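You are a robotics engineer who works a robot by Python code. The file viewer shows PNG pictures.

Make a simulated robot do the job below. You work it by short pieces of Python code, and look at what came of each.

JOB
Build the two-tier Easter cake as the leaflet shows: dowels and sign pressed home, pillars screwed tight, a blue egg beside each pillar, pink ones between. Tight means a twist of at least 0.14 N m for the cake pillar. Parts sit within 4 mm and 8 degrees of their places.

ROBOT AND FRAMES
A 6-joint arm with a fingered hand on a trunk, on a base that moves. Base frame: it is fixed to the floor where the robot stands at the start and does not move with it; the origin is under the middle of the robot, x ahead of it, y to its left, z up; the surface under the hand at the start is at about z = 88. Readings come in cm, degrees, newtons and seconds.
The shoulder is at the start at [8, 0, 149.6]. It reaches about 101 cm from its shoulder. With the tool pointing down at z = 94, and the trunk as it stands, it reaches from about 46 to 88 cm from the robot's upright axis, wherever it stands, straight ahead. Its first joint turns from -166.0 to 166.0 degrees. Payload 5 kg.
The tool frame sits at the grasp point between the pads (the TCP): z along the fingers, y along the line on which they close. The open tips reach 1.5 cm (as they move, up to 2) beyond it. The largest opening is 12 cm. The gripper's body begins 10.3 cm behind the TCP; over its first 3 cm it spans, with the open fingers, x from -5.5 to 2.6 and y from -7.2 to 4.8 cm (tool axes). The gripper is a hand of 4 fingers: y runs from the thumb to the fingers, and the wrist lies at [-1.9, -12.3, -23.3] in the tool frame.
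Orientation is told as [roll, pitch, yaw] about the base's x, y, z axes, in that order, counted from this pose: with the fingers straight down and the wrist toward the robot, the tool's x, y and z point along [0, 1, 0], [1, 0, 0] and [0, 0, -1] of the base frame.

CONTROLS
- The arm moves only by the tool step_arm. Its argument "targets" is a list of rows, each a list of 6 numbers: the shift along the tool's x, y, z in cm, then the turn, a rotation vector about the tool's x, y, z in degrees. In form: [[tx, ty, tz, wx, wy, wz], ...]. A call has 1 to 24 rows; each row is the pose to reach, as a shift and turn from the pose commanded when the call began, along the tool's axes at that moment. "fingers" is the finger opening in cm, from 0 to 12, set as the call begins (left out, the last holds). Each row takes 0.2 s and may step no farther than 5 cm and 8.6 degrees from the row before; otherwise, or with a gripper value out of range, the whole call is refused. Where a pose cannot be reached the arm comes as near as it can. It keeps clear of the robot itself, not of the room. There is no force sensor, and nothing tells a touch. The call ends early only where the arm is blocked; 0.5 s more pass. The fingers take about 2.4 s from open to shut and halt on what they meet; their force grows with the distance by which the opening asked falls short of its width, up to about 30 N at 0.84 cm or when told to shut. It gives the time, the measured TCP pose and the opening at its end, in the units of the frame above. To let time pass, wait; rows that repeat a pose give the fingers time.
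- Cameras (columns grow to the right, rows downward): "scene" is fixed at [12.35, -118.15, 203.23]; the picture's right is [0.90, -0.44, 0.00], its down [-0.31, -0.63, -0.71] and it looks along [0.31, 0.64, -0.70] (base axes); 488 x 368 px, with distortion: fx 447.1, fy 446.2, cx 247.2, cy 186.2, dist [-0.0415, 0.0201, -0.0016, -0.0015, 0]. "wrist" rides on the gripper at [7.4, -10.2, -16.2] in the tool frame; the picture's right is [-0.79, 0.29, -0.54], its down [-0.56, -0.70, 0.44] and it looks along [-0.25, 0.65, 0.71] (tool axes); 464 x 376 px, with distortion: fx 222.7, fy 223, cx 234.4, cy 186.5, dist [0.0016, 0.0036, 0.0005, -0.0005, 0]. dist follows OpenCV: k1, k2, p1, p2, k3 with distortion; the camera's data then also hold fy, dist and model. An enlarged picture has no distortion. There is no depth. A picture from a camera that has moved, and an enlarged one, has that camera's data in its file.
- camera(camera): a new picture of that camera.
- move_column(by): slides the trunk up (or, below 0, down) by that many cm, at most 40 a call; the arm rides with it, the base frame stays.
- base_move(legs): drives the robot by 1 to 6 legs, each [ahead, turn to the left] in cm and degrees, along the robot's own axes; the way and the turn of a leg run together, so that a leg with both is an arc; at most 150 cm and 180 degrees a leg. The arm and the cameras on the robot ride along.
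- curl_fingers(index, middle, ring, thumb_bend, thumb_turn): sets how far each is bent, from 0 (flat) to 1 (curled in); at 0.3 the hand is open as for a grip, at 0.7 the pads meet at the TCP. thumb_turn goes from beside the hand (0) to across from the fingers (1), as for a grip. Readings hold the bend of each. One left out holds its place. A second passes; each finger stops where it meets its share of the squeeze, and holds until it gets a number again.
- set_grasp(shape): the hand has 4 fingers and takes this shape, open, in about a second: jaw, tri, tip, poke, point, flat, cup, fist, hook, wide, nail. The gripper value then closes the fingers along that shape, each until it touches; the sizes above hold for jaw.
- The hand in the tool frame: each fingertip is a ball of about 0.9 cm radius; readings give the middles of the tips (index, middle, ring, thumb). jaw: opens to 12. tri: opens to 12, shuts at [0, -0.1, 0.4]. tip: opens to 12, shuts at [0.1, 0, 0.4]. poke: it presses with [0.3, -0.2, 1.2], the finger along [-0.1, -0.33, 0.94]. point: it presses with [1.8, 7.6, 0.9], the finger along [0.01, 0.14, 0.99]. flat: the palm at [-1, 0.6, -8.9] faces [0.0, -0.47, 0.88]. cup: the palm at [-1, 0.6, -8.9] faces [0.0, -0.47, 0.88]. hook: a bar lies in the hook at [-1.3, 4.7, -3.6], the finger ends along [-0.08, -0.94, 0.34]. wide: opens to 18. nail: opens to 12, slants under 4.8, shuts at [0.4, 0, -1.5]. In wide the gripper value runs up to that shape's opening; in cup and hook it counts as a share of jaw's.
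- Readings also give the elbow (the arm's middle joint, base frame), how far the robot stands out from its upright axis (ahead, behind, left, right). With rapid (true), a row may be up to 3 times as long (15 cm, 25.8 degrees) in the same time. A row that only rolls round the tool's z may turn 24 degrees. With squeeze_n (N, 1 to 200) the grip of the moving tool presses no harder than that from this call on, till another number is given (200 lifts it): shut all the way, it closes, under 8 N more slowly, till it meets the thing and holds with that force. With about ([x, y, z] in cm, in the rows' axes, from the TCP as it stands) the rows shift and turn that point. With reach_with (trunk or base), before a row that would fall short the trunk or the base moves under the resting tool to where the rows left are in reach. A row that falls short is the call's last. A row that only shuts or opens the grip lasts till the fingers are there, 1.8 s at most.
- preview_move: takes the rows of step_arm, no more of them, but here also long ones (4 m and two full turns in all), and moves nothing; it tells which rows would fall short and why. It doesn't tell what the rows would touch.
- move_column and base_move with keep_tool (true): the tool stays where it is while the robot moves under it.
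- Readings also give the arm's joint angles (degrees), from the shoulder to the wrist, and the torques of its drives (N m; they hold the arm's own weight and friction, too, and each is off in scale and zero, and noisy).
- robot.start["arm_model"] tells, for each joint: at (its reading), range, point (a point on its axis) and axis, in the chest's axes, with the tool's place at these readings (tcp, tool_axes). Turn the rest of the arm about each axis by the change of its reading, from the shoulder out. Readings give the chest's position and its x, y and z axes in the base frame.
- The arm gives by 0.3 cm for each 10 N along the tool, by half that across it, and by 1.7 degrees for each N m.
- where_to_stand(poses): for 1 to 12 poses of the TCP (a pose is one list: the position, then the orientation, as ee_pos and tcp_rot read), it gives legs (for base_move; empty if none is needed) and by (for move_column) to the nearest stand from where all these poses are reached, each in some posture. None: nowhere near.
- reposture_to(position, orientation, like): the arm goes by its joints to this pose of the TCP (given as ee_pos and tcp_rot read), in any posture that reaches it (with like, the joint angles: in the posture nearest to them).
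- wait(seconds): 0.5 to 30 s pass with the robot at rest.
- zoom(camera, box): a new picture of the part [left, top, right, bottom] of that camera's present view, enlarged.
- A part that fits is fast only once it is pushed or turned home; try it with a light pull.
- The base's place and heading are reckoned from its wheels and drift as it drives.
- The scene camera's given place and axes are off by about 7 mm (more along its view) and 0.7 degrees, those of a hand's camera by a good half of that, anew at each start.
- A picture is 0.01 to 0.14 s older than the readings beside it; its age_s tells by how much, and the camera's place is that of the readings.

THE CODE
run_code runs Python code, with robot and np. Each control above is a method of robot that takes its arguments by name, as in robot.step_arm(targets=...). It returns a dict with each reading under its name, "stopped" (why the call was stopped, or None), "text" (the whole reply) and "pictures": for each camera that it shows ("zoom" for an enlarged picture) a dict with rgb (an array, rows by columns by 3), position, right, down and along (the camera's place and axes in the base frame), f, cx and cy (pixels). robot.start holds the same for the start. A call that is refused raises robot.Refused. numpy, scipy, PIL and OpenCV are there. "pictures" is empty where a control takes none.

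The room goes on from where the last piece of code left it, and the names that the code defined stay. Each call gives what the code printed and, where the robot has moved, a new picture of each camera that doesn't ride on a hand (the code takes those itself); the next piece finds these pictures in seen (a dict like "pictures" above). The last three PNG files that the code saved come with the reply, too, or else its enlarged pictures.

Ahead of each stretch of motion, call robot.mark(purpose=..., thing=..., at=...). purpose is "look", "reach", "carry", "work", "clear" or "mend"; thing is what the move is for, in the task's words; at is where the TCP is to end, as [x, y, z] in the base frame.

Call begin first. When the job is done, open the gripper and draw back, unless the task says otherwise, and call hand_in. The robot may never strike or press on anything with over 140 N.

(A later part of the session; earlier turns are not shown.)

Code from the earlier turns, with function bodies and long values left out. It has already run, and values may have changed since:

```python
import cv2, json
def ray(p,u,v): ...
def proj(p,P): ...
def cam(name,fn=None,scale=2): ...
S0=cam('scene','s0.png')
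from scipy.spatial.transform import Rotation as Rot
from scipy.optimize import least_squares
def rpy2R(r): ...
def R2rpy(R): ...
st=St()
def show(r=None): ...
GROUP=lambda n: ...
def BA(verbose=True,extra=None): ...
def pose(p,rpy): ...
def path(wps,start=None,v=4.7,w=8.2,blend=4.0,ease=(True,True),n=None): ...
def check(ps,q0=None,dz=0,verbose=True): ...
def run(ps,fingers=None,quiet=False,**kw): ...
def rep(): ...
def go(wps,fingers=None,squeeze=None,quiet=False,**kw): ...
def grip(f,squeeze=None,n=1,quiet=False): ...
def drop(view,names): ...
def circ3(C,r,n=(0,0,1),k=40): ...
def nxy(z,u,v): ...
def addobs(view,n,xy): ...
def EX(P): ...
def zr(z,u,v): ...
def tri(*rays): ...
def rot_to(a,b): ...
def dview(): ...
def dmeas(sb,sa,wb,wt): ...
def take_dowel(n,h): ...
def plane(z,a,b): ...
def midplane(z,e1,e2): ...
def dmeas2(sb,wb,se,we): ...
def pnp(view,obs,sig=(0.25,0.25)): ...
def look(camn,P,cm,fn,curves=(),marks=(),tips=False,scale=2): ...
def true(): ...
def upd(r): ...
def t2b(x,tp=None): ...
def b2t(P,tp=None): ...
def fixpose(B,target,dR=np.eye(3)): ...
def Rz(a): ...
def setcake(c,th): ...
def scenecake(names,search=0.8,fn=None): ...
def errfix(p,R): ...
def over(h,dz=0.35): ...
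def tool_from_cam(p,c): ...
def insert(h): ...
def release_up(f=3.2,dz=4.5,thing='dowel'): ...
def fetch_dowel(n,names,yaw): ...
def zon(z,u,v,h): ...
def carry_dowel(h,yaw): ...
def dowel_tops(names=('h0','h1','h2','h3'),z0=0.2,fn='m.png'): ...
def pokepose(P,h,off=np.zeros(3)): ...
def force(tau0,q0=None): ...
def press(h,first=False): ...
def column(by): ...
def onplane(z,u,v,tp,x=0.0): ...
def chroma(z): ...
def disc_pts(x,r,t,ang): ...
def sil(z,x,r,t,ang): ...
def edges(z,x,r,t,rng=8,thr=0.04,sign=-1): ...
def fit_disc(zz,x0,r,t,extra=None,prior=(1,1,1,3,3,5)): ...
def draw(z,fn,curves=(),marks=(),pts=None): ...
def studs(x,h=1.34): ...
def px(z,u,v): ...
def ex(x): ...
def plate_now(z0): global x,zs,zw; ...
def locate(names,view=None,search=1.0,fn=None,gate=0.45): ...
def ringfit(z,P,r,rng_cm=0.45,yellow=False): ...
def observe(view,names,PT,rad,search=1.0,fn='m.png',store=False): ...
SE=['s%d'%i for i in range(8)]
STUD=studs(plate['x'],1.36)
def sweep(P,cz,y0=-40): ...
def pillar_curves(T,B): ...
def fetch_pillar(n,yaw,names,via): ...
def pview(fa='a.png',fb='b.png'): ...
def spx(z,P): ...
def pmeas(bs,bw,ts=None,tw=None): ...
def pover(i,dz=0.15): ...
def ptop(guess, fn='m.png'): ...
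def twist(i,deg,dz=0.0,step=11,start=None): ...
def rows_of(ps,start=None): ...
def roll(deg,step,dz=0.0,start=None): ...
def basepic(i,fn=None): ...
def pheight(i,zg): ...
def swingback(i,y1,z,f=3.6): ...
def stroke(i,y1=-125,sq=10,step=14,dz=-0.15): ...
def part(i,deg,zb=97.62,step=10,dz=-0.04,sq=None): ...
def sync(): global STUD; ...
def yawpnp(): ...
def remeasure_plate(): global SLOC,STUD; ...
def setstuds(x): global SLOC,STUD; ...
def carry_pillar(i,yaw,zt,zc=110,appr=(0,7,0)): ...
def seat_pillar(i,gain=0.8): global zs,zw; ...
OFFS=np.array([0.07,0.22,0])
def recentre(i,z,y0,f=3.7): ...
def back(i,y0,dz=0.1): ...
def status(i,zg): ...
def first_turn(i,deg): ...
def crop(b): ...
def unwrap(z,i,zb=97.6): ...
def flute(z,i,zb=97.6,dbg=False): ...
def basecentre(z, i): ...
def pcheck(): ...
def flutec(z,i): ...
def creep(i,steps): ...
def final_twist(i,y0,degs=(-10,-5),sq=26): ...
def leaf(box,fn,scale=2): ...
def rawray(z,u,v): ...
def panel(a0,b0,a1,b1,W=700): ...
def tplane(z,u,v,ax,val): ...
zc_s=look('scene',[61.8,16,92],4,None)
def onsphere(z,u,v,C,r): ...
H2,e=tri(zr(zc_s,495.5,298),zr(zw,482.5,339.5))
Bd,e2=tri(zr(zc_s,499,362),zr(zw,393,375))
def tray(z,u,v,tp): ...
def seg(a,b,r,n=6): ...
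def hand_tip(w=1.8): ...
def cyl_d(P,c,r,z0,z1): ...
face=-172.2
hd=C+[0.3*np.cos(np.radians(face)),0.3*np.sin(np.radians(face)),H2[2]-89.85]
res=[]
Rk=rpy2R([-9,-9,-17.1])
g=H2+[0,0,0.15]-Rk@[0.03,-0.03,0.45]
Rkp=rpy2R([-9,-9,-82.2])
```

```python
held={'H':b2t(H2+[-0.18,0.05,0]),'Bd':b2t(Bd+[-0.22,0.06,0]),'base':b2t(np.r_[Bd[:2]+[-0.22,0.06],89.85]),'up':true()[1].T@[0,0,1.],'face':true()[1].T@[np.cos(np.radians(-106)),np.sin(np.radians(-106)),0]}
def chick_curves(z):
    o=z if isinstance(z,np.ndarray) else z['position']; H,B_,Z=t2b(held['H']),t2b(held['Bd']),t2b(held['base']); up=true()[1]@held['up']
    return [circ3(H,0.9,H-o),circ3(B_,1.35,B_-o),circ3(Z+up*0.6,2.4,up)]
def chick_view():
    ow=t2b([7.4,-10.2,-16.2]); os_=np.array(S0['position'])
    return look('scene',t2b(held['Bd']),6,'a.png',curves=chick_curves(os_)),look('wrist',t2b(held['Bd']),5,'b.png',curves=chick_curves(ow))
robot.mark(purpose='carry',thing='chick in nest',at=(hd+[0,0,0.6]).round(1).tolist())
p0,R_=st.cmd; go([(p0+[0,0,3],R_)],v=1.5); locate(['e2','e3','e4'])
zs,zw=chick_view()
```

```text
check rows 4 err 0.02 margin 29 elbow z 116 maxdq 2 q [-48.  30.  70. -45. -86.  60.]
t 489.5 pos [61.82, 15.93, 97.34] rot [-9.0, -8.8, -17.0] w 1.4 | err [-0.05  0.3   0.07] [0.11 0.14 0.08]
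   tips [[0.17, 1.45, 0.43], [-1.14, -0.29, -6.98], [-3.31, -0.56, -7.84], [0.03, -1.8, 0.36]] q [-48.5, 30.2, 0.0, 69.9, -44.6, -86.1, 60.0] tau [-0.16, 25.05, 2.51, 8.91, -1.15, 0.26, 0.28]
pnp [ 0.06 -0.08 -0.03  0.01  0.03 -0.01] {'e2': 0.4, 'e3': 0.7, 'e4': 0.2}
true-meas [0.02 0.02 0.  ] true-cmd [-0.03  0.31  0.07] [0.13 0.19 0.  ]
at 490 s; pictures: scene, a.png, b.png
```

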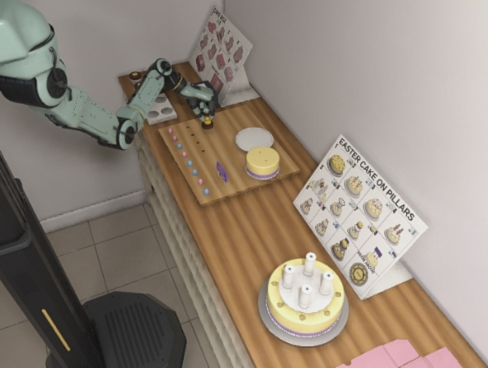

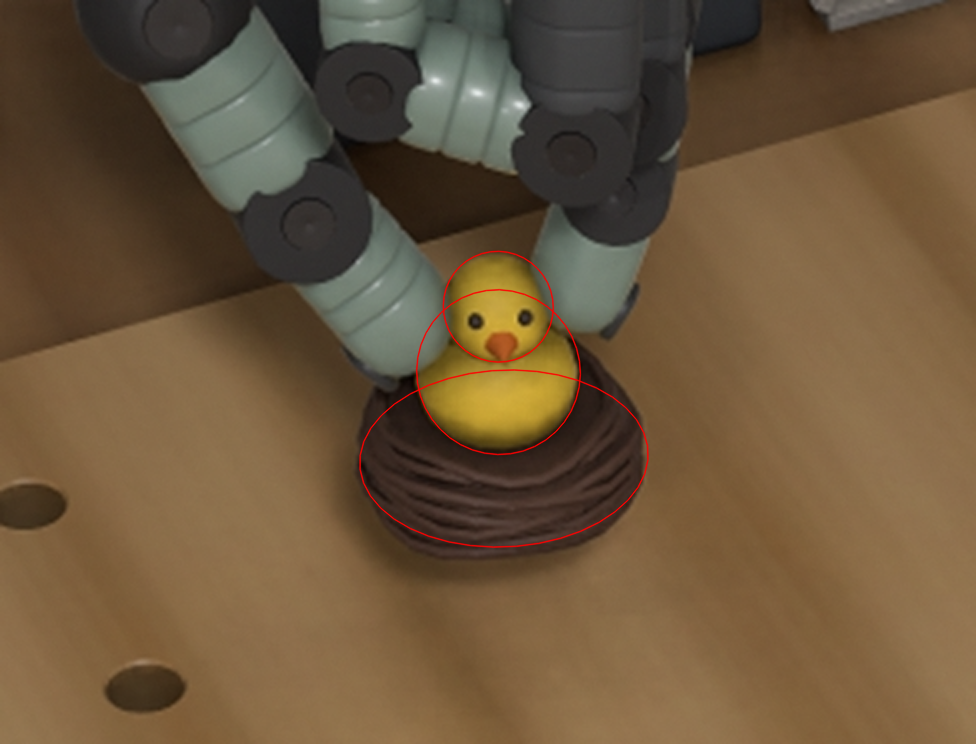

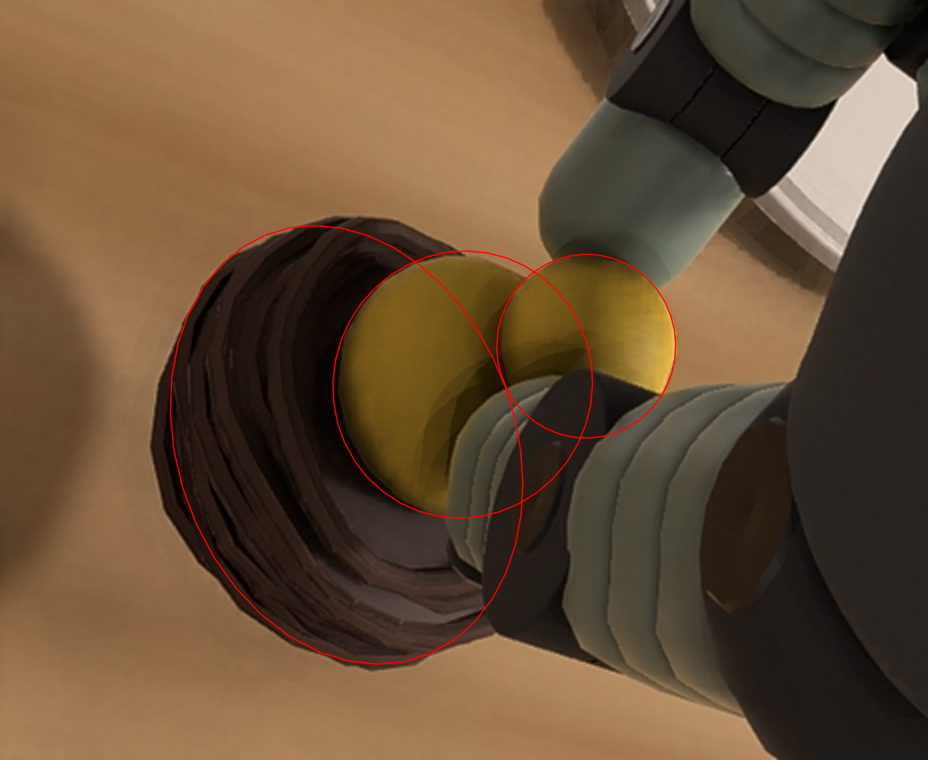

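```python
zs0,x=remeasure_plate(); print(x.round(2))
PTOP=[]
for i in range(4):
    P=np.r_[STUD[i][:2],105.17]; zz=look('scene',P,1.6,None); o=ringfit(zz,P,0.38,rng_cm=0.45); oo,d=ray(zz,*o[0]); Q=oo+d*(105.17-oo[2])/d[2]; PTOP.append(Q); print(i,o[1],Q.round(2),(Q-P).round(2))
PTOP=np.array(PTOP); C=np.r_[PTOP[:,:2].mean(0),97.6]; print(C,np.degrees(np.arctan2(*(PTOP-C)[:,1::-1].T)).round(1),np.linalg.norm((PTOP-C)[:,:2],axis=1))
Rt=Rz(face+106)@true()[1]; print(R2rpy(Rt))
pf=C-Rt@held['base']-OFFS
p0,R_=st.cmd
ps=path([(np.r_[p0[:2]+[0,-6],106],R_),(pf+[0,16,11.2],Rz(8)@Rt),(pf+[0,0,11.0],Rt)],blend=[5,6],ease=(True,False),v=4.3)
ps=path([(np.r_[p0[:2]+[0,-6],106],R_),(pf+[0,16,11.2],Rz(8)@Rt),(pf+[0,0,11.0],Rt),(pf+[0,0,7.0],Rt)],blend=[5,6,2],ease=(True,False),v=4.0)
ps+=path([(pf+[0,0,2.0],Rt)],start=ps[-1],v=2.0,ease=(False,True))
check(ps)
print(min(min(cyl_d((p+OFFS+R@held['base'])[None]+[[0,0,0],[0,0,1.5]],s,1.5,97.6,105.17).min()-2.45 if (p+R@held['base'])[2]<105.6 else 9 for s in STUD) for p,R in ps))
run(ps+ps[-1:]); locate(SE); print('base',t2b(held['base'])-C)
zs,zw=chick_view()
```

```text
cake [ 57.   -66.9    3.62] change [ 0.  0. -0.] {'s3': 0.01, 's4': 0.01, 's5': 0.01, 's6': 0.01, 's7': 0.01}
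fit [ 5.693e+01 -6.693e+01  9.759e+01  1.000e-02 -1.000e-01  0.000e+00] sd [0.   0.   0.   0.04 0.08 5.  ] [97] med 0.54
[ 5.693e+01 -6.693e+01  9.759e+01  1.000e-02 -1.000e-01  0.000e+00]
0 60 [ 60.01 -62.87 105.17] [-0.06  0.02  0.  ]
1 60 [ 52.87 -63.84 105.17] [-0.05 -0.04  0.  ]
2 60 [ 53.83 -70.99 105.17] [ 0.   -0.05 -0.  ]
3 60 [ 60.97 -70.02 105.17] [-0.01  0.    0.  ]
[ 56.91745794 -66.93031868  97.6       ] [  52.7  142.7 -127.3  -37.3] [5.10222294 5.09195181 5.10343213 5.09189285]
[ -8.99334894  -8.74655221 -83.27411945]
check rows 28 err 0.00 margin 8 elbow z 112 maxdq 8 q [ 32.  30.  81. -39. -85.  42.]
1.1121352239741409
t 496.4 pos [56.68, -67.2, 104.3] rot [-9.2, -8.8, -83.4] w 1.23 | err [0.11 0.11 0.22] [-0.08  0.2  -0.16]
   tips [[0.17, 1.45, 0.43], [-1.14, -0.29, -6.98], [-3.31, -0.56, -7.84], [0.13, -1.67, 0.31]] q [31.7, 30.7, 0.0, 80.8, -39.5, -85.7, 42.3] tau [0.21, 24.99, 2.74, 9.43, -0.96, 0.79, 0.21]
pnp [ 0.1   0.04  0.02  0.05  0.08 -0.01] {'s1': 0.8, 's2': 0.4, 's3': 0.7, 's7': 0.6}
true-meas [-0.16  0.08  0.01] true-cmd [-0.04  0.2   0.24] [ 0.03  0.13 -0.13]
base [-0.12222074 -0.02278735  2.23642799]
at 496 s; pictures: scene, a.png, b.png
```

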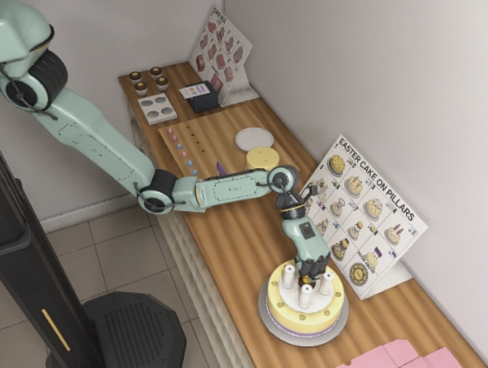

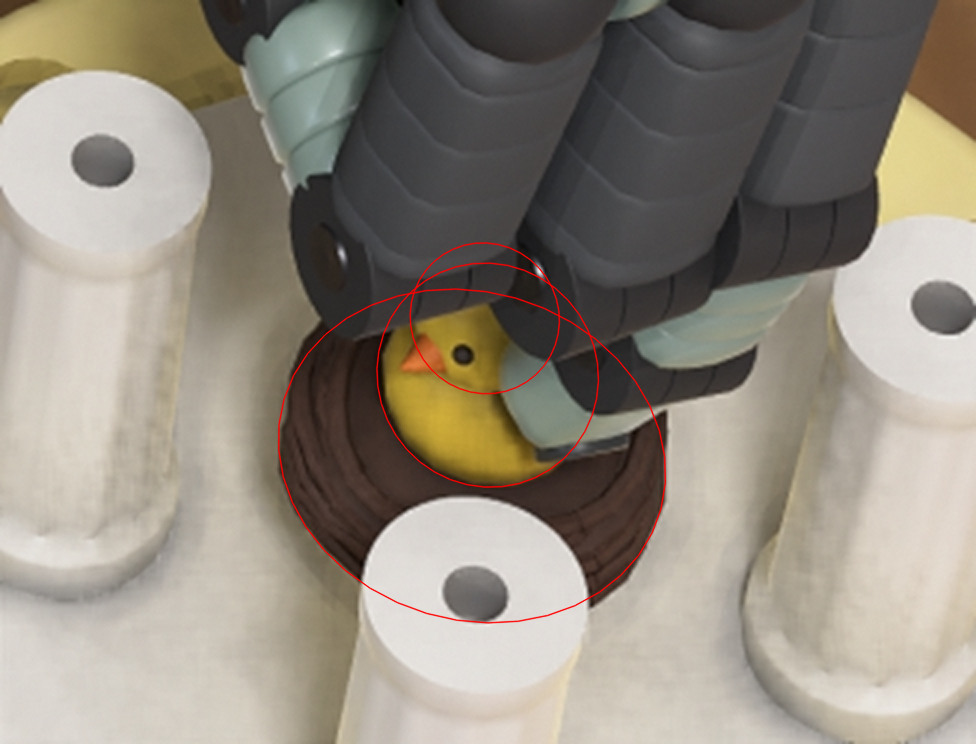

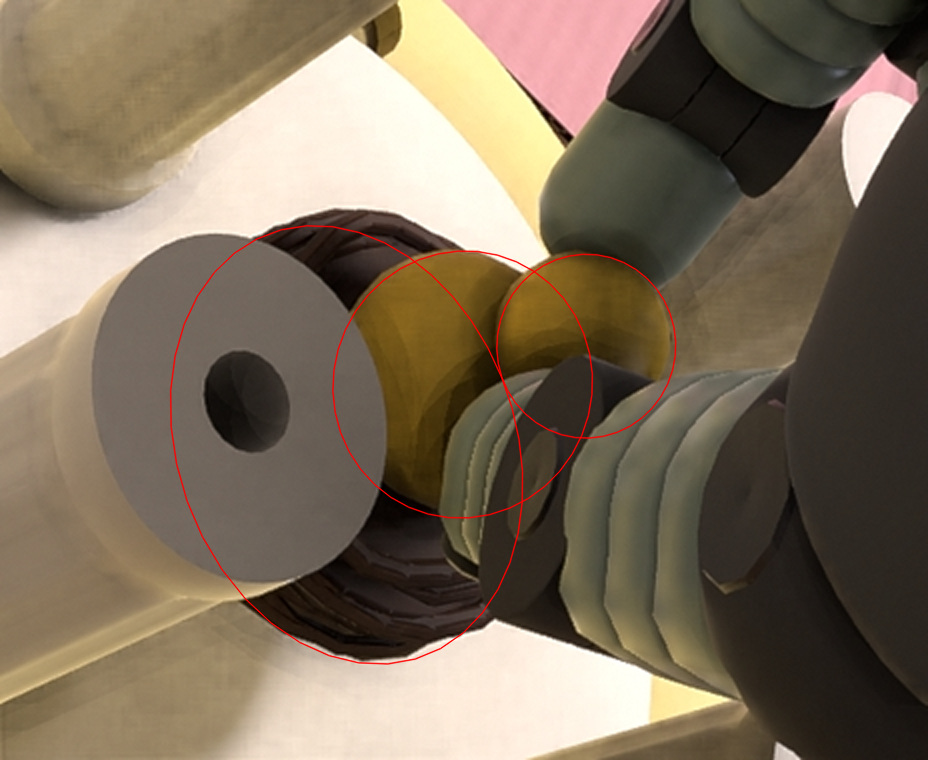

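```python
Hn=t2b(held['H']); E=onsphere(zs,462.5,354.5,Hn,0.9)-Hn; print('eye',E.round(2),np.degrees(np.arctan2(E[1],E[0]))-28.9)
o,d=zr(zs,401,370); zb_=zr(zc_s,501,352); 
for L in (1.2,1.3,1.4): 
    K=onsphere(zs,401,370,Hn,L)-Hn; K0=onsphere(zc_s,501,352,H2,L)-H2; print(L,K.round(2),np.degrees(np.arctan2(K[1],K[0])).round(1),K0.round(2),np.degrees(np.arctan2(K0[1],K0[0])).round(1))
d=C-t2b(held['base']); print(d)
```

```text
eye [-0.66 -0.51  0.34] -171.08434264210763
1.2 [-1.14 -0.01 -0.37] -179.3 [-0.38 -1.12 -0.2 ] -108.8
1.3 [-1.29 -0.19 -0.03] -171.6 [-0.42 -1.23 -0.11] -108.9
1.4 [-1.36 -0.28  0.15] -168.3 [-0.46 -1.32 -0.03] -109.0
[ 0.12222074  0.02278735 -2.23642799]
at 496 s; pictures: none, as the robot has not moved
```

```python
p0,R_=st.cmd; p1=p0+[0.08,0.0,-2.22]
run(path([(p1,R_)],v=0.8)+[(p1,R_)]); locate(SE); print('base',t2b(held['base'])-C)
zs,zw=chick_view()
```

```text
t 497.4 pos [56.82, -67.16, 102.07] rot [-9.2, -8.8, -83.4] w 1.23 | err [0.17 0.15 0.21] [-0.08  0.2  -0.16]
   tips [[0.17, 1.45, 0.43], [-1.14, -0.29, -6.98], [-3.31, -0.56, -7.84], [0.13, -1.67, 0.31]] q [31.6, 30.1, 0.0, 78.1, -39.8, -83.2, 44.5] tau [-0.85, 23.52, 0.75, 9.27, -0.84, 0.89, 0.36]
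pnp [-0.03  0.04 -0.    0.02  0.05 -0.03] {'s1': 1.0, 's2': 0.4, 's3': 0.8, 's7': 0.7}
true-meas [-0.17  0.1   0.09] true-cmd [0.   0.25 0.3 ] [ 0.01  0.12 -0.12]
base [0.00480592 0.02799858 0.07861498]
at 497 s; pictures: scene, a.png, b.png
```

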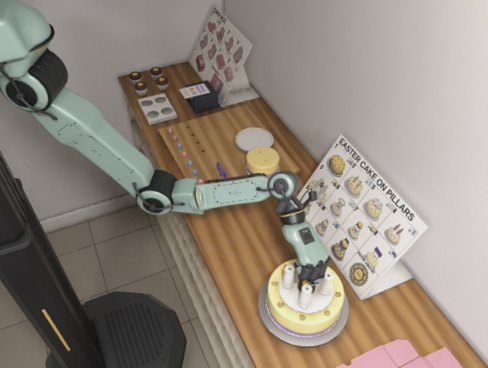

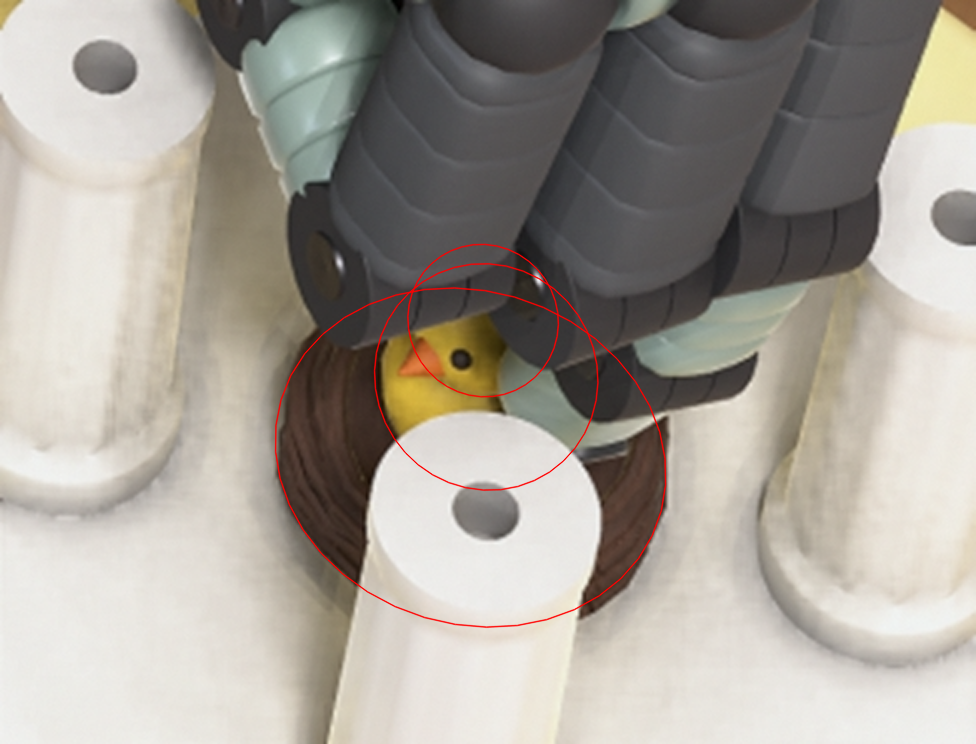

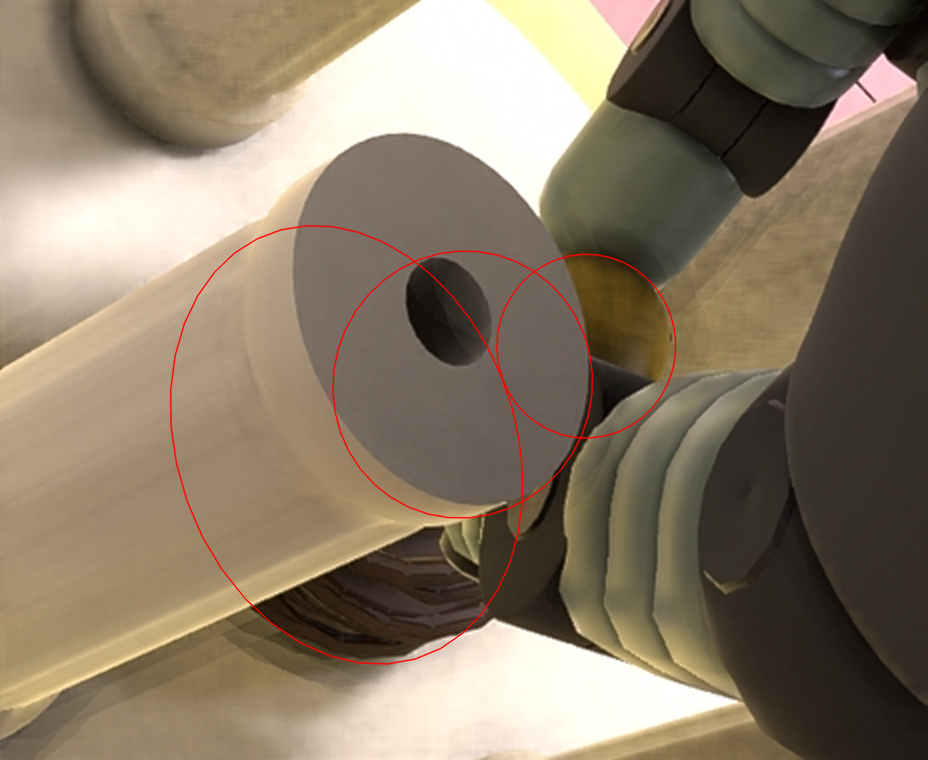

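```python
p0,R_=st.cmd; p1=p0+[0,0,-0.08]
robot.mark(purpose='clear',thing='chick in nest',at=(p1+[0,0,8]).round(1).tolist())
run([(p1,R_)],quiet=True)
run([(p1,R_)]*3+path([(p1+[0,0,8],R_)],start=(p1,R_),v=1.8),fingers=2.7)
locate(SE)
zs=look('scene',C+[0,0,3],8,'a.png',curves=[circ3(C+[0,0,0.6],2.4,[0,0,1]),circ3(C+[0,0,2.37],1.35,C+[0,0,2.37]-S0['position'])],marks=[hd])
zw=look('wrist',C+[0,0,3],7,'b.png',curves=[circ3(C+[0,0,0.6],2.4,[0,0,1]),circ3(C+[0,0,2.37],1.35,C+[0,0,2.37]-t2b([7.4,-10.2,-16.2]))],marks=[hd])
zp=look('scene',[75.7,2.5,91.3],9.5,'c.png')
```

```text
t 501.0 pos [56.76, -67.22, 109.91] rot [-9.1, -8.7, -83.4] w 2.7 | err [0.11 0.09 0.13] [ 0.03  0.11 -0.14]
   tips [[0.08, 2.28, 0.48], [-1.1, -0.48, -5.4], [-3.22, -0.79, -6.61], [0.08, -2.31, 0.29]] q [31.7, 33.5, 0.0, 85.8, -39.4, -91.7, 37.4] tau [-0.57, 25.36, 1.78, 8.95, -0.87, 0.92, 0.27]
pnp [ 0.05  0.07 -0.02  0.02  0.02 -0.1 ] {'s1': 0.5, 's2': 0.3, 's3': 0.3, 's7': 0.6}
true-meas [-0.15  0.06  0.03] true-cmd [-0.03  0.15  0.16] [-0.1   0.05 -0.1 ]
at 501 s; pictures: scene, a.png, b.png, c.png
```

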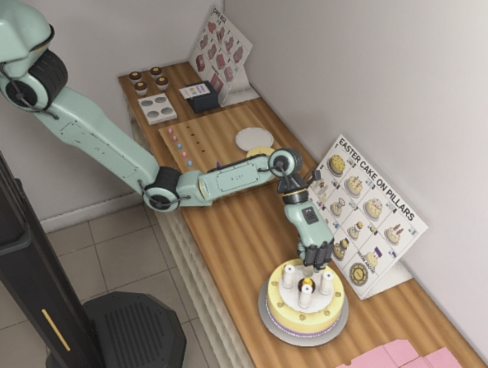

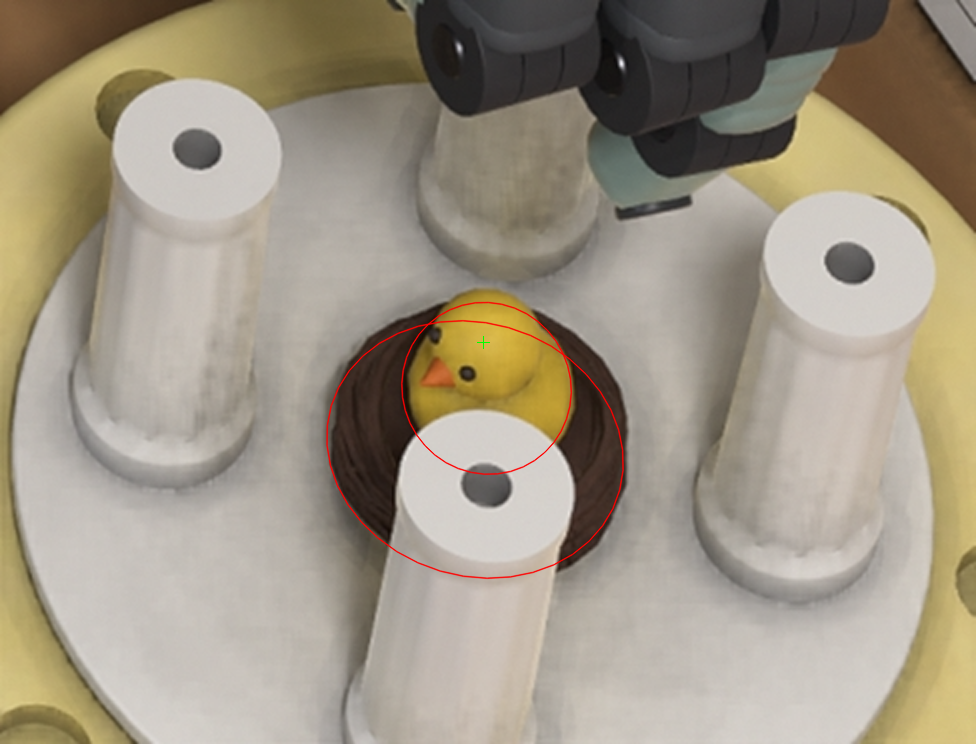

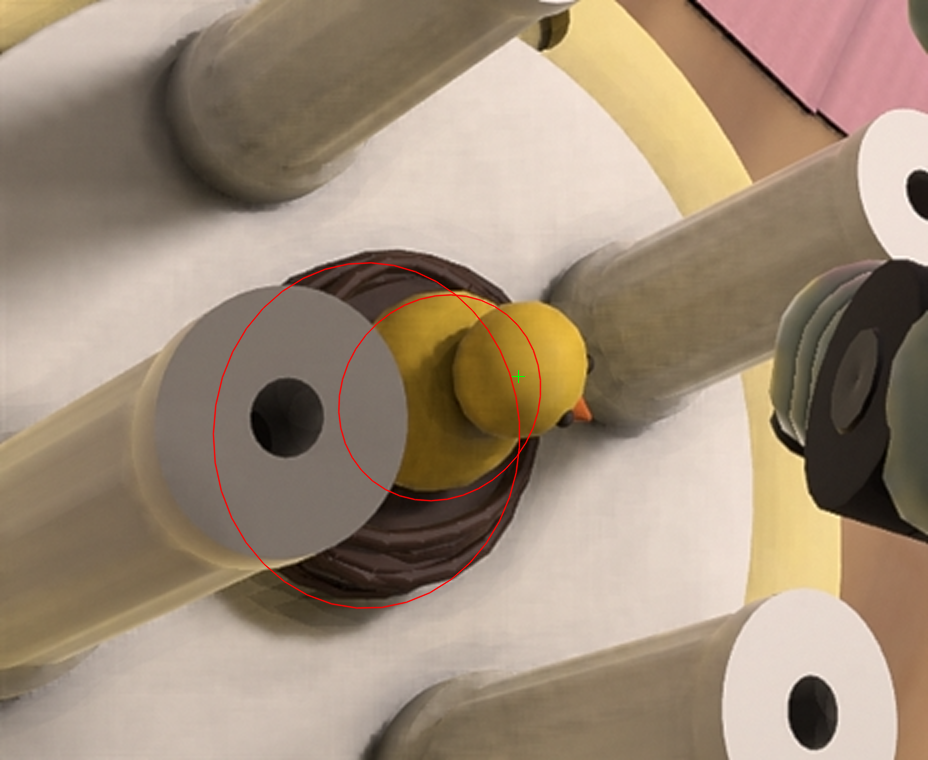

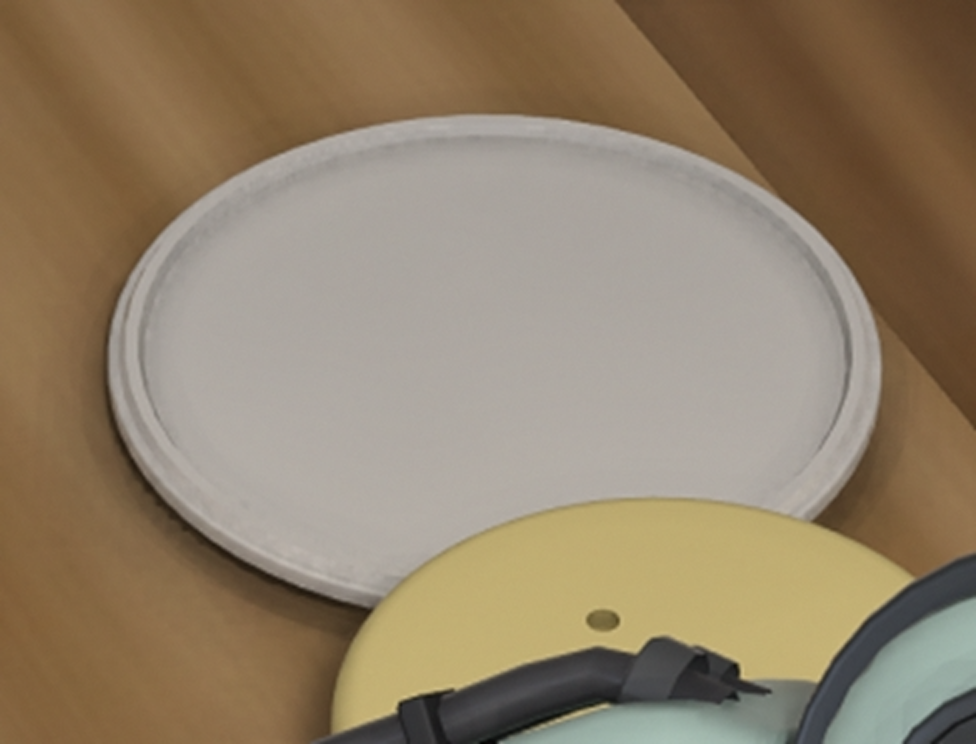

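```python
for tcp,rp in [([52,1,98],[0,-48,0]),([55,1,98],[0,-48,10]),([56,0,98.5],[0,-50,15]),([54,-2,99],[0,-52,12])]:
    tp=pose(tcp,rp); ps=path([pose([57,-50,113],[-5,-12,-62]),pose(np.array(tcp)+[1,-10,8],[0,rp[1]+6,rp[2]-8]),tp],blend=8); check(ps)
    c=t2b([7.4,-10.2,-16.2],tp); print(' cam',c.round(1),'wrist',t2b([-1.9,-12.3,-23.3],tp).round(1),'elev',np.degrees(np.arctan2(c[2]-90.3,np.linalg.norm(c[:2]-[70,3]))).round(1))
    P,r=hand_tip(2.7); print(' low',[round(float(((p+P@R.T)[:,2]-r).min()),1) for p,R in ps[-6:]],[np.round(p[1],0) for p,R in ps[-6:]])
print(robot.preview_move(targets=rows_of(ps[1::2]))['text'][:600])
```

```text
check rows 17 err 0.00 margin 14 elbow z 109 maxdq 10 q [-48. -15. 103. -85. -48.  88.]
 cam [ 33.1   8.4 101.3] wrist [ 26.5  -0.9 104.5] elev 16.4
 low [104.4, 103.1, 101.2, 98.6, 96.2, 95.1] [np.float64(-15.0), np.float64(-11.0), np.float64(-7.0), np.float64(-3.0), np.float64(-0.0), np.float64(1.0)]
check rows 17 err 0.02 margin 15 elbow z 109 maxdq 15 q [-36. -15. 104. -82. -26.  84.]
 cam [ 35.1   5.  101.3] wrist [ 30.2  -5.3 104.5] elev 17.4
 low [104.4, 103.1, 101.2, 98.5, 96.2, 95.1] [np.float64(-15.0), np.float64(-11.0), np.float64(-7.0), np.float64(-3.0), np.float64(-0.0), np.float64(1.0)]
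check rows 17 err 0.02 margin 15 elbow z 109 maxdq 28 q [-29. -16. 103. -87. -13.  88.]
 cam [ 35.8   2.2 101.1] wrist [ 31.6  -8.5 104.1] elev 17.5
 low [104.9, 103.7, 101.8, 99.1, 96.7, 95.6] [np.float64(-17.0), np.float64(-12.0), np.float64(-8.0), np.float64(-4.0), np.float64(-1.0), np.float64(0.0)]
check rows 17 err 0.00 margin 13 elbow z 109 maxdq 26 q [ -30.  -19.  105. -100.  -18.  101.]
 cam [ 33.8   1.3 100.9] wrist [ 29.   -9.3 103.7] elev 16.4
 low [105.3, 104.0, 102.1, 99.5, 97.2, 96.0] [np.float64(-18.0), np.float64(-14.0), np.float64(-10.0), np.float64(-6.0), np.float64(-3.0), np.float64(-2.0)]
would fall short: row 6, 7, 8 (row 6: the arm would meet the robot's body; short by 5.3 cm and 10.0 degrees; the last pose is in reach with the trunk moved by -20.0 cm; with reach_with the robot looks for a place from which the rows are in reach)
fingertips at the last pose, as now bent (base frame): [[55.9, -2.8, 101.7], [49.8, -5.2, 103.3], [49.2, -7.6, 103.7], [52.9, -3.5, 98.2]]
at 501 s; pictures: scene
```

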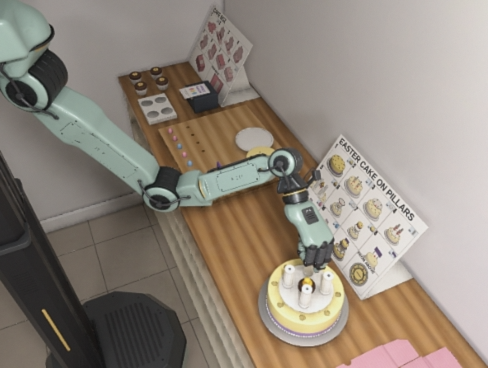

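```python
for tcp,rp in [([54,6,98],[0,-48,-15]),([55,9,98],[0,-48,-22]),([58,6,98],[0,-52,-15]),([58,3,98],[0,-52,-5])]:
    tp=pose(tcp,rp); ps=path([pose([60,-48,112],[-5,-12,-62]),pose(np.array(tcp)+[4,-11,7],[0,rp[1]+10,rp[2]-8]),tp],blend=8); check(ps)
    c=t2b([7.4,-10.2,-16.2],tp); d=np.array([75.7,2.5])-c[:2]; print(' cam',c.round(1),'wrist',t2b([-1.9,-12.3,-23.3],tp).round(1),'elev',np.degrees(np.arctan2(c[2]-90.3,np.linalg.norm(d)-5)).round(1),'bearing',np.degrees(np.arctan2(d[1],d[0])).round(0))
    P,r=hand_tip(2.7); print(' low',[round(float(((p+P@R.T)[:,2]-r).min()),1) for p,R in ps[-6:]],[float(np.round(p[1],0)) for p,R in ps[-6:]])
    print(robot.preview_move(targets=rows_of(ps))['text'][:200])
```

```text
check rows 18 err 0.00 margin 21 elbow z 109 maxdq 8 q [-58.  -0.  89. -85. -72.  89.]
 cam [ 37.7  18.  101.3] wrist [ 28.8  10.8 104.5] elev 16.9 bearing -22.0
 low [103.3, 102.1, 100.3, 98.0, 96.1, 95.1] [-11.0, -6.0, -2.0, 2.0, 5.0, 6.0]
every row is in reach
fingertips at the last pose, as now bent (base frame): [[55.8, 5.8, 99.4], [49.4, 6.2, 101.4], [47.9, 4.4, 101.9], [52.6, 6.5, 96.1]]
check rows 19 err 0.00 margin 21 elbow z 109 maxdq 7 q [-60.   9.  79. -85. -81.  92.]
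 cam [ 40.3  22.9 101.3] wrist [ 30.6  16.8 104.5] elev 17.0 bearing -30.0
 low [103.2, 101.9, 100.2, 97.9, 96.0, 95.1] [-7.0, -3.0, 1.0, 5.0, 8.0, 9.0]
every row is in reach
fingertips at the last pose, as now bent (base frame): [[56.8, 8.5, 99.4], [50.5, 9.8, 101.4], [48.7, 8.1, 101.9], [53.7, 9.7, 96.1]]
check rows 18 err 0.00 margin 21 elbow z 109 maxdq 9 q [-53.   3.  82. -91. -68.  95.]
 cam [41.5 18.1 99.9] wrist [ 32.5  10.9 102.7] elev 16.5 bearing -24.0
 low [103.2, 102.0, 100.2, 97.9, 96.0, 95.0] [-11.0, -6.0, -2.0, 2.0, 5.0, 6.0]
every row is in reach
fingertips at the last pose, as now bent (base frame): [[59.7, 5.8, 99.6], [53.2, 6.3, 101.1], [51.6, 4.4, 101.5], [56.8, 6.5, 96.0]]
check rows 17 err 0.00 margin 21 elbow z 109 maxdq 12 q [-46.  -5.  91. -92. -51.  94.]
 cam [39.7 12.  99.9] wrist [ 32.    3.4 102.7] elev 16.6 bearing -15.0
 low [103.4, 102.1, 100.3, 98.0, 96.0, 95.0] [-14.0, -10.0, -5.0, -2.0, 1.0, 3.0]
every row is in reach
fingertips at the last pose, as now bent (base frame): [[59.8, 3.1, 99.6], [53.3, 2.5, 101.1], [52.0, 0.4, 101.5], [56.7, 3.3, 96.0]]
at 501 s; pictures: scene
```

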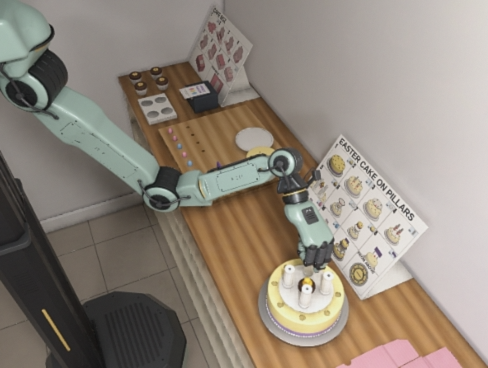

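```python
tcp,rp=[57,5,98],[0,-50,-25]; tp=pose(tcp,rp)
ps=path([pose([60,-48,112],[-5,-12,-62]),pose(np.array(tcp)+[4,-11,7],[0,rp[1]+10,rp[2]-8]),tp],blend=8); check(ps)
t=robot.preview_move(targets=rows_of(ps))['text']; print(t[:100]); assert t.startswith('every')
robot.mark(purpose='look',thing='top plate',at=tcp)
run(ps+ps[-1:])
locate(['e1','e2','e3','e4','t1','t2'],fn='m.png')
w=cam('wrist','b.png')
zl=look('wrist',[75.7,2.5,90.5],9,'a.png')
```

```text
check rows 18 err 0.00 margin 21 elbow z 109 maxdq 7 q [-56.   7.  79. -88. -80.  94.]
every row is in reach
fingertips at the last pose, as now bent (base frame): [[58.7, 4.5, 99.5], [52
t 505.0 pos [57.08, 5.16, 98.07] rot [0.1, -50.4, -25.1] w 2.69 | err [0.08 0.16 0.07] [-0.11 -0.39 -0.02]
   tips [[0.08, 2.28, 0.48], [-1.1, -0.48, -5.4], [-3.37, -0.95, -6.56], [0.08, -2.31, 0.29]] q [-55.8, 7.4, 0.0, 78.4, -88.1, -79.9, 93.8] tau [-0.49, 14.3, 1.99, 8.11, -1.67, -0.26, 0.36]
pnp [ 0.16 -0.07  0.12  0.03 -0.45 -0.01] {'e3': 0.6, 'e4': 1.2, 't1': 1.2, 't2': 0.1}
true-meas [-0.05  0.03  0.12] true-cmd [0.03 0.19 0.19] [ 0.07 -0.17  0.34]
at 505 s; pictures: scene, m.png, b.png, a.png
```

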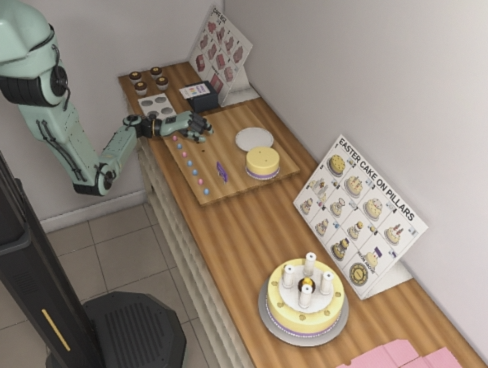

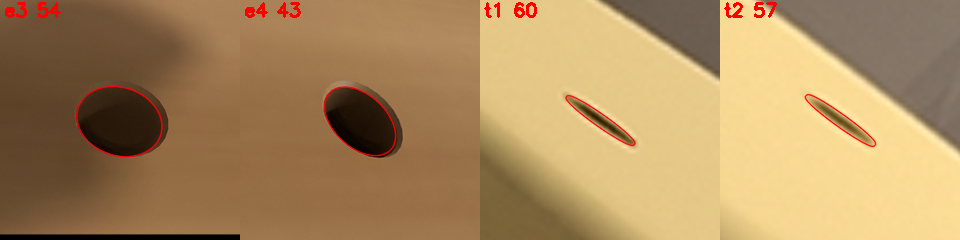

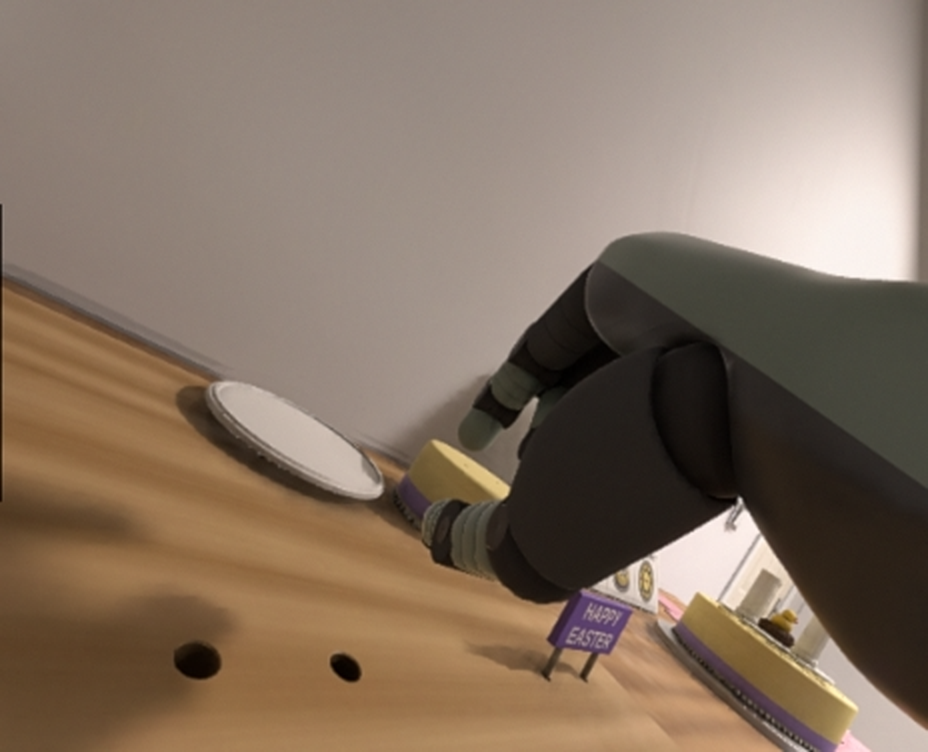

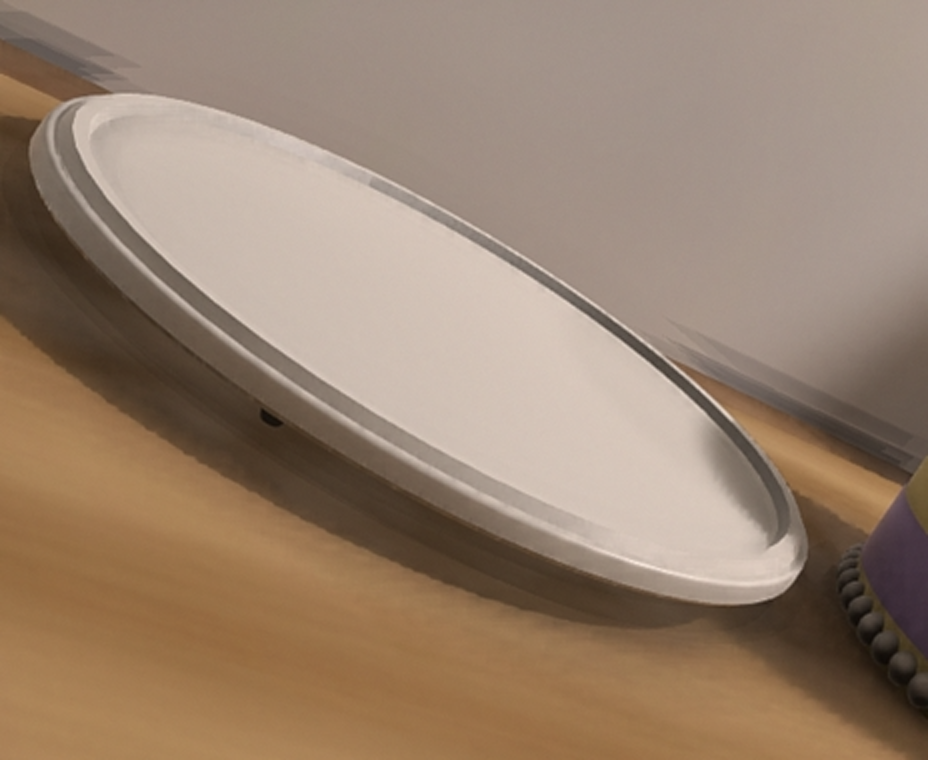

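```python
zpeg=look('wrist',[72.1,6.1,90.2],2.2,'a.png')
zps=look('scene',[75.7,2.5,91.3],9.0,'b.png')
zsg=look('wrist',[55.8,-12,93],5.5,'c.png'); zsg_s=look('scene',[55.8,-12,93],5.5,None); ztw=look('wrist',[71.9,-12,93],9,None); zts=look('scene',[71.9,-12,93],8.5,None)
```

```text
at 505 s; pictures: a.png, b.png, c.png
```

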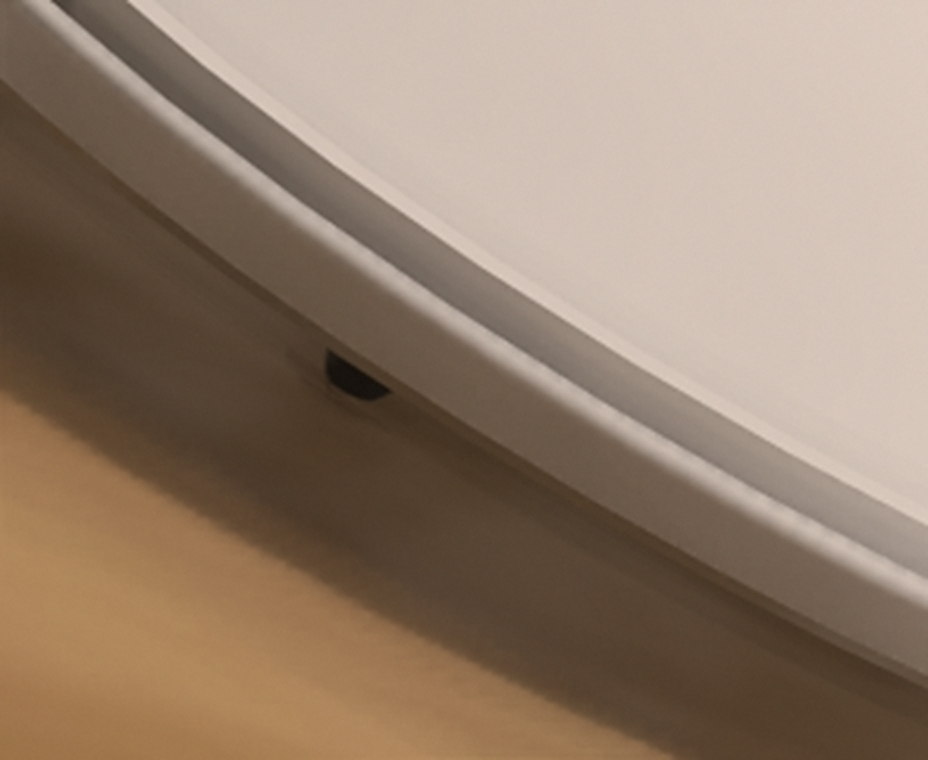

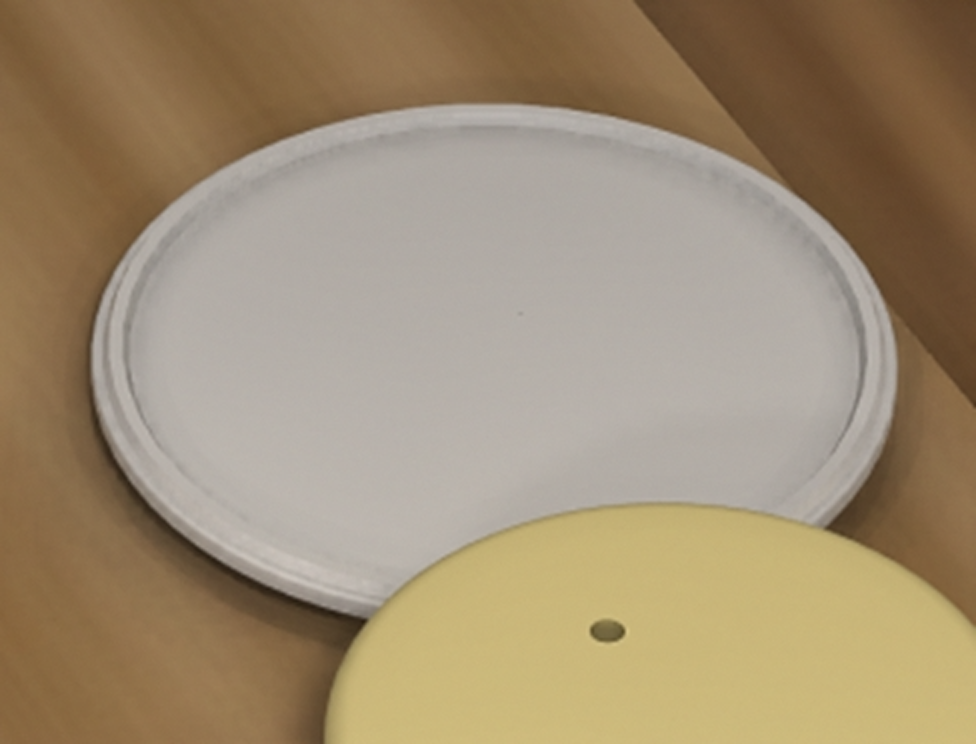

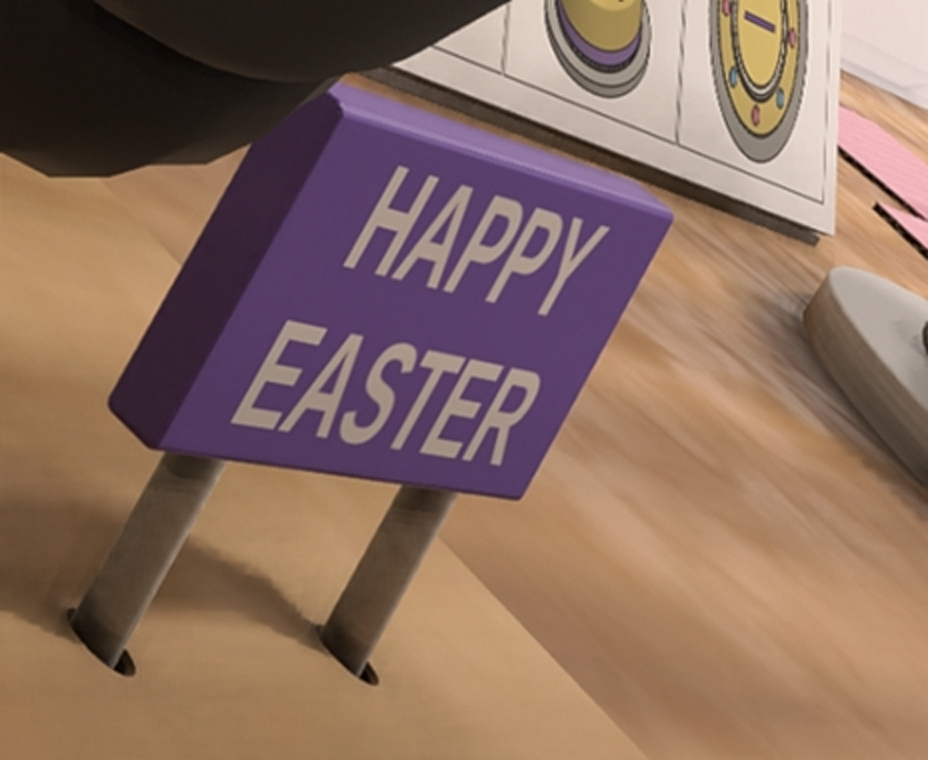

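```python
def ringsil(z,x,rings,ang):
    R=Rot.from_rotvec([x[3],x[4],0],degrees=True).as_matrix()
    f=lambda r,h,a:proj(z,x[:3]+np.stack([r*np.cos(a),r*np.sin(a),0*a+h],1)@R.T)
    ua=f(*rings[0],ang); tg=f(*rings[0],ang+0.01)-ua; tg/=np.linalg.norm(tg,axis=1)[:,None]; n=np.stack([tg[:,1],-tg[:,0]],1)
    n*=np.sign(((ua-proj(z,x[:3]))*n).sum(1))[:,None]
    U=np.array([f(r,h,ang) for r,h in rings]); k=((U-ua)*n).sum(2).argmax(0); return U[k,np.arange(len(ang))],n
def ringedges(z,x,rings,rng,C=None,thr=0.04,sign=-1):
    ang=np.linspace(0,2*np.pi,160,endpoint=False); u,n=ringsil(z,x,rings,ang); C=chroma(z) if C is None else C; s=np.arange(-rng,rng+.01,0.25); out=[]
    for k in range(len(ang)):
        X=(u[k,0]+s*n[k,0]).astype(np.float32); Y=(u[k,1]+s*n[k,1]).astype(np.float32)
        if X.min()<1 or Y.min()<1 or X.max()>C.shape[1]-2 or Y.max()>C.shape[0]-2: continue
        pr=cv2.remap(C,X[None],Y[None],cv2.INTER_LINEAR)[0]; gr=sign*np.gradient(pr)*4; i=np.argmax(gr)
        if gr[i]>thr*0.5 and 6<i<len(s)-7 and sign*(pr[min(i+10,len(s)-1)]-pr[max(i-10,0)])>thr*2: out.append((ang[k],X[i],Y[i]))
    return np.array(out).reshape(-1,3)
def fit_rings(zz,x0,ringf,prior,rngs=(14,6,4),thr=0.04,Cf=None,sign=-1,verbose=True):
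    x0=np.array(x0,float); x=x0.copy()
    for rng in rngs:
        E=[ringedges(z,x,ringf(x),rng,thr=thr,C=None if Cf is None else Cf(z),sign=sign) for z in zz]
        def res(x):
            o=[]
            for z,e in zip(zz,E):
                if len(e): u,n=ringsil(z,x,ringf(x),e[:,0]); o.append(((u-e[:,1:])*n).sum(1)/0.4)
            o.append((x-x0)/np.array(prior)); return np.concatenate(o)
        s=least_squares(res,x,loss='cauchy',f_scale=1.5 if rng<10 else 6); x=s.x
    sd=np.sqrt(np.diag(np.linalg.inv(s.jac.T@s.jac)))
    if verbose: print('fit',x.round(2).tolist(),'sd',sd.round(2).tolist(),[len(e) for e in E],'med',np.median(np.abs(s.fun)).round(2))
    return x,E
def ringcurves(x,rings):
    R=Rot.from_rotvec([x[3],x[4],0],degrees=True).as_matrix(); a=np.linspace(0,2*np.pi,100)
    return [x[:3]+np.stack([r*np.cos(a),r*np.sin(a),0*a+h],1)@R.T for r,h in rings]
locate(['e3','e4']); zl=look('wrist',[75.7,2.5,90.5],9,None); zpeg=look('wrist',[72.1,6.1,90.2],2.2,None)
rf=lambda x:[(x[5],0),(x[5],x[6]),(x[7],x[8])]
x,E=fit_rings([zps,zl],[75.7,2.5,90.85,0,0,7.48,0.45,7.2,0.8],rf,[1,1,1,0.01,0.01,0.1,0.2,0.05,0.3],thr=0.025)
draw(zps,'a.png',curves=ringcurves(x,rf(x)),pts=E[0][:,1:]); draw(zl,'b.png',curves=ringcurves(x,rf(x)),pts=E[1][:,1:]); draw(zpeg,'c.png',curves=ringcurves(x,rf(x)))
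```

```text
pnp [ 0.04 -0.06  0.08  0.    0.02  0.02] {'e3': 0.2, 'e4': 0.2}
true-meas [-0.1   0.02  0.12] true-cmd [-0.02  0.18  0.19] [-0.05 -0.39 -0.07]
fit [75.97, 2.87, 90.88, 0.0, -0.01, 7.49, 0.38, 7.18, 0.59] sd [0.0, 0.0, 0.0, 0.01, 0.02, 0.0, 0.01, 0.03, 0.01] [130, 116] med 0.65
at 505 s; pictures: a.png, b.png, c.png
```

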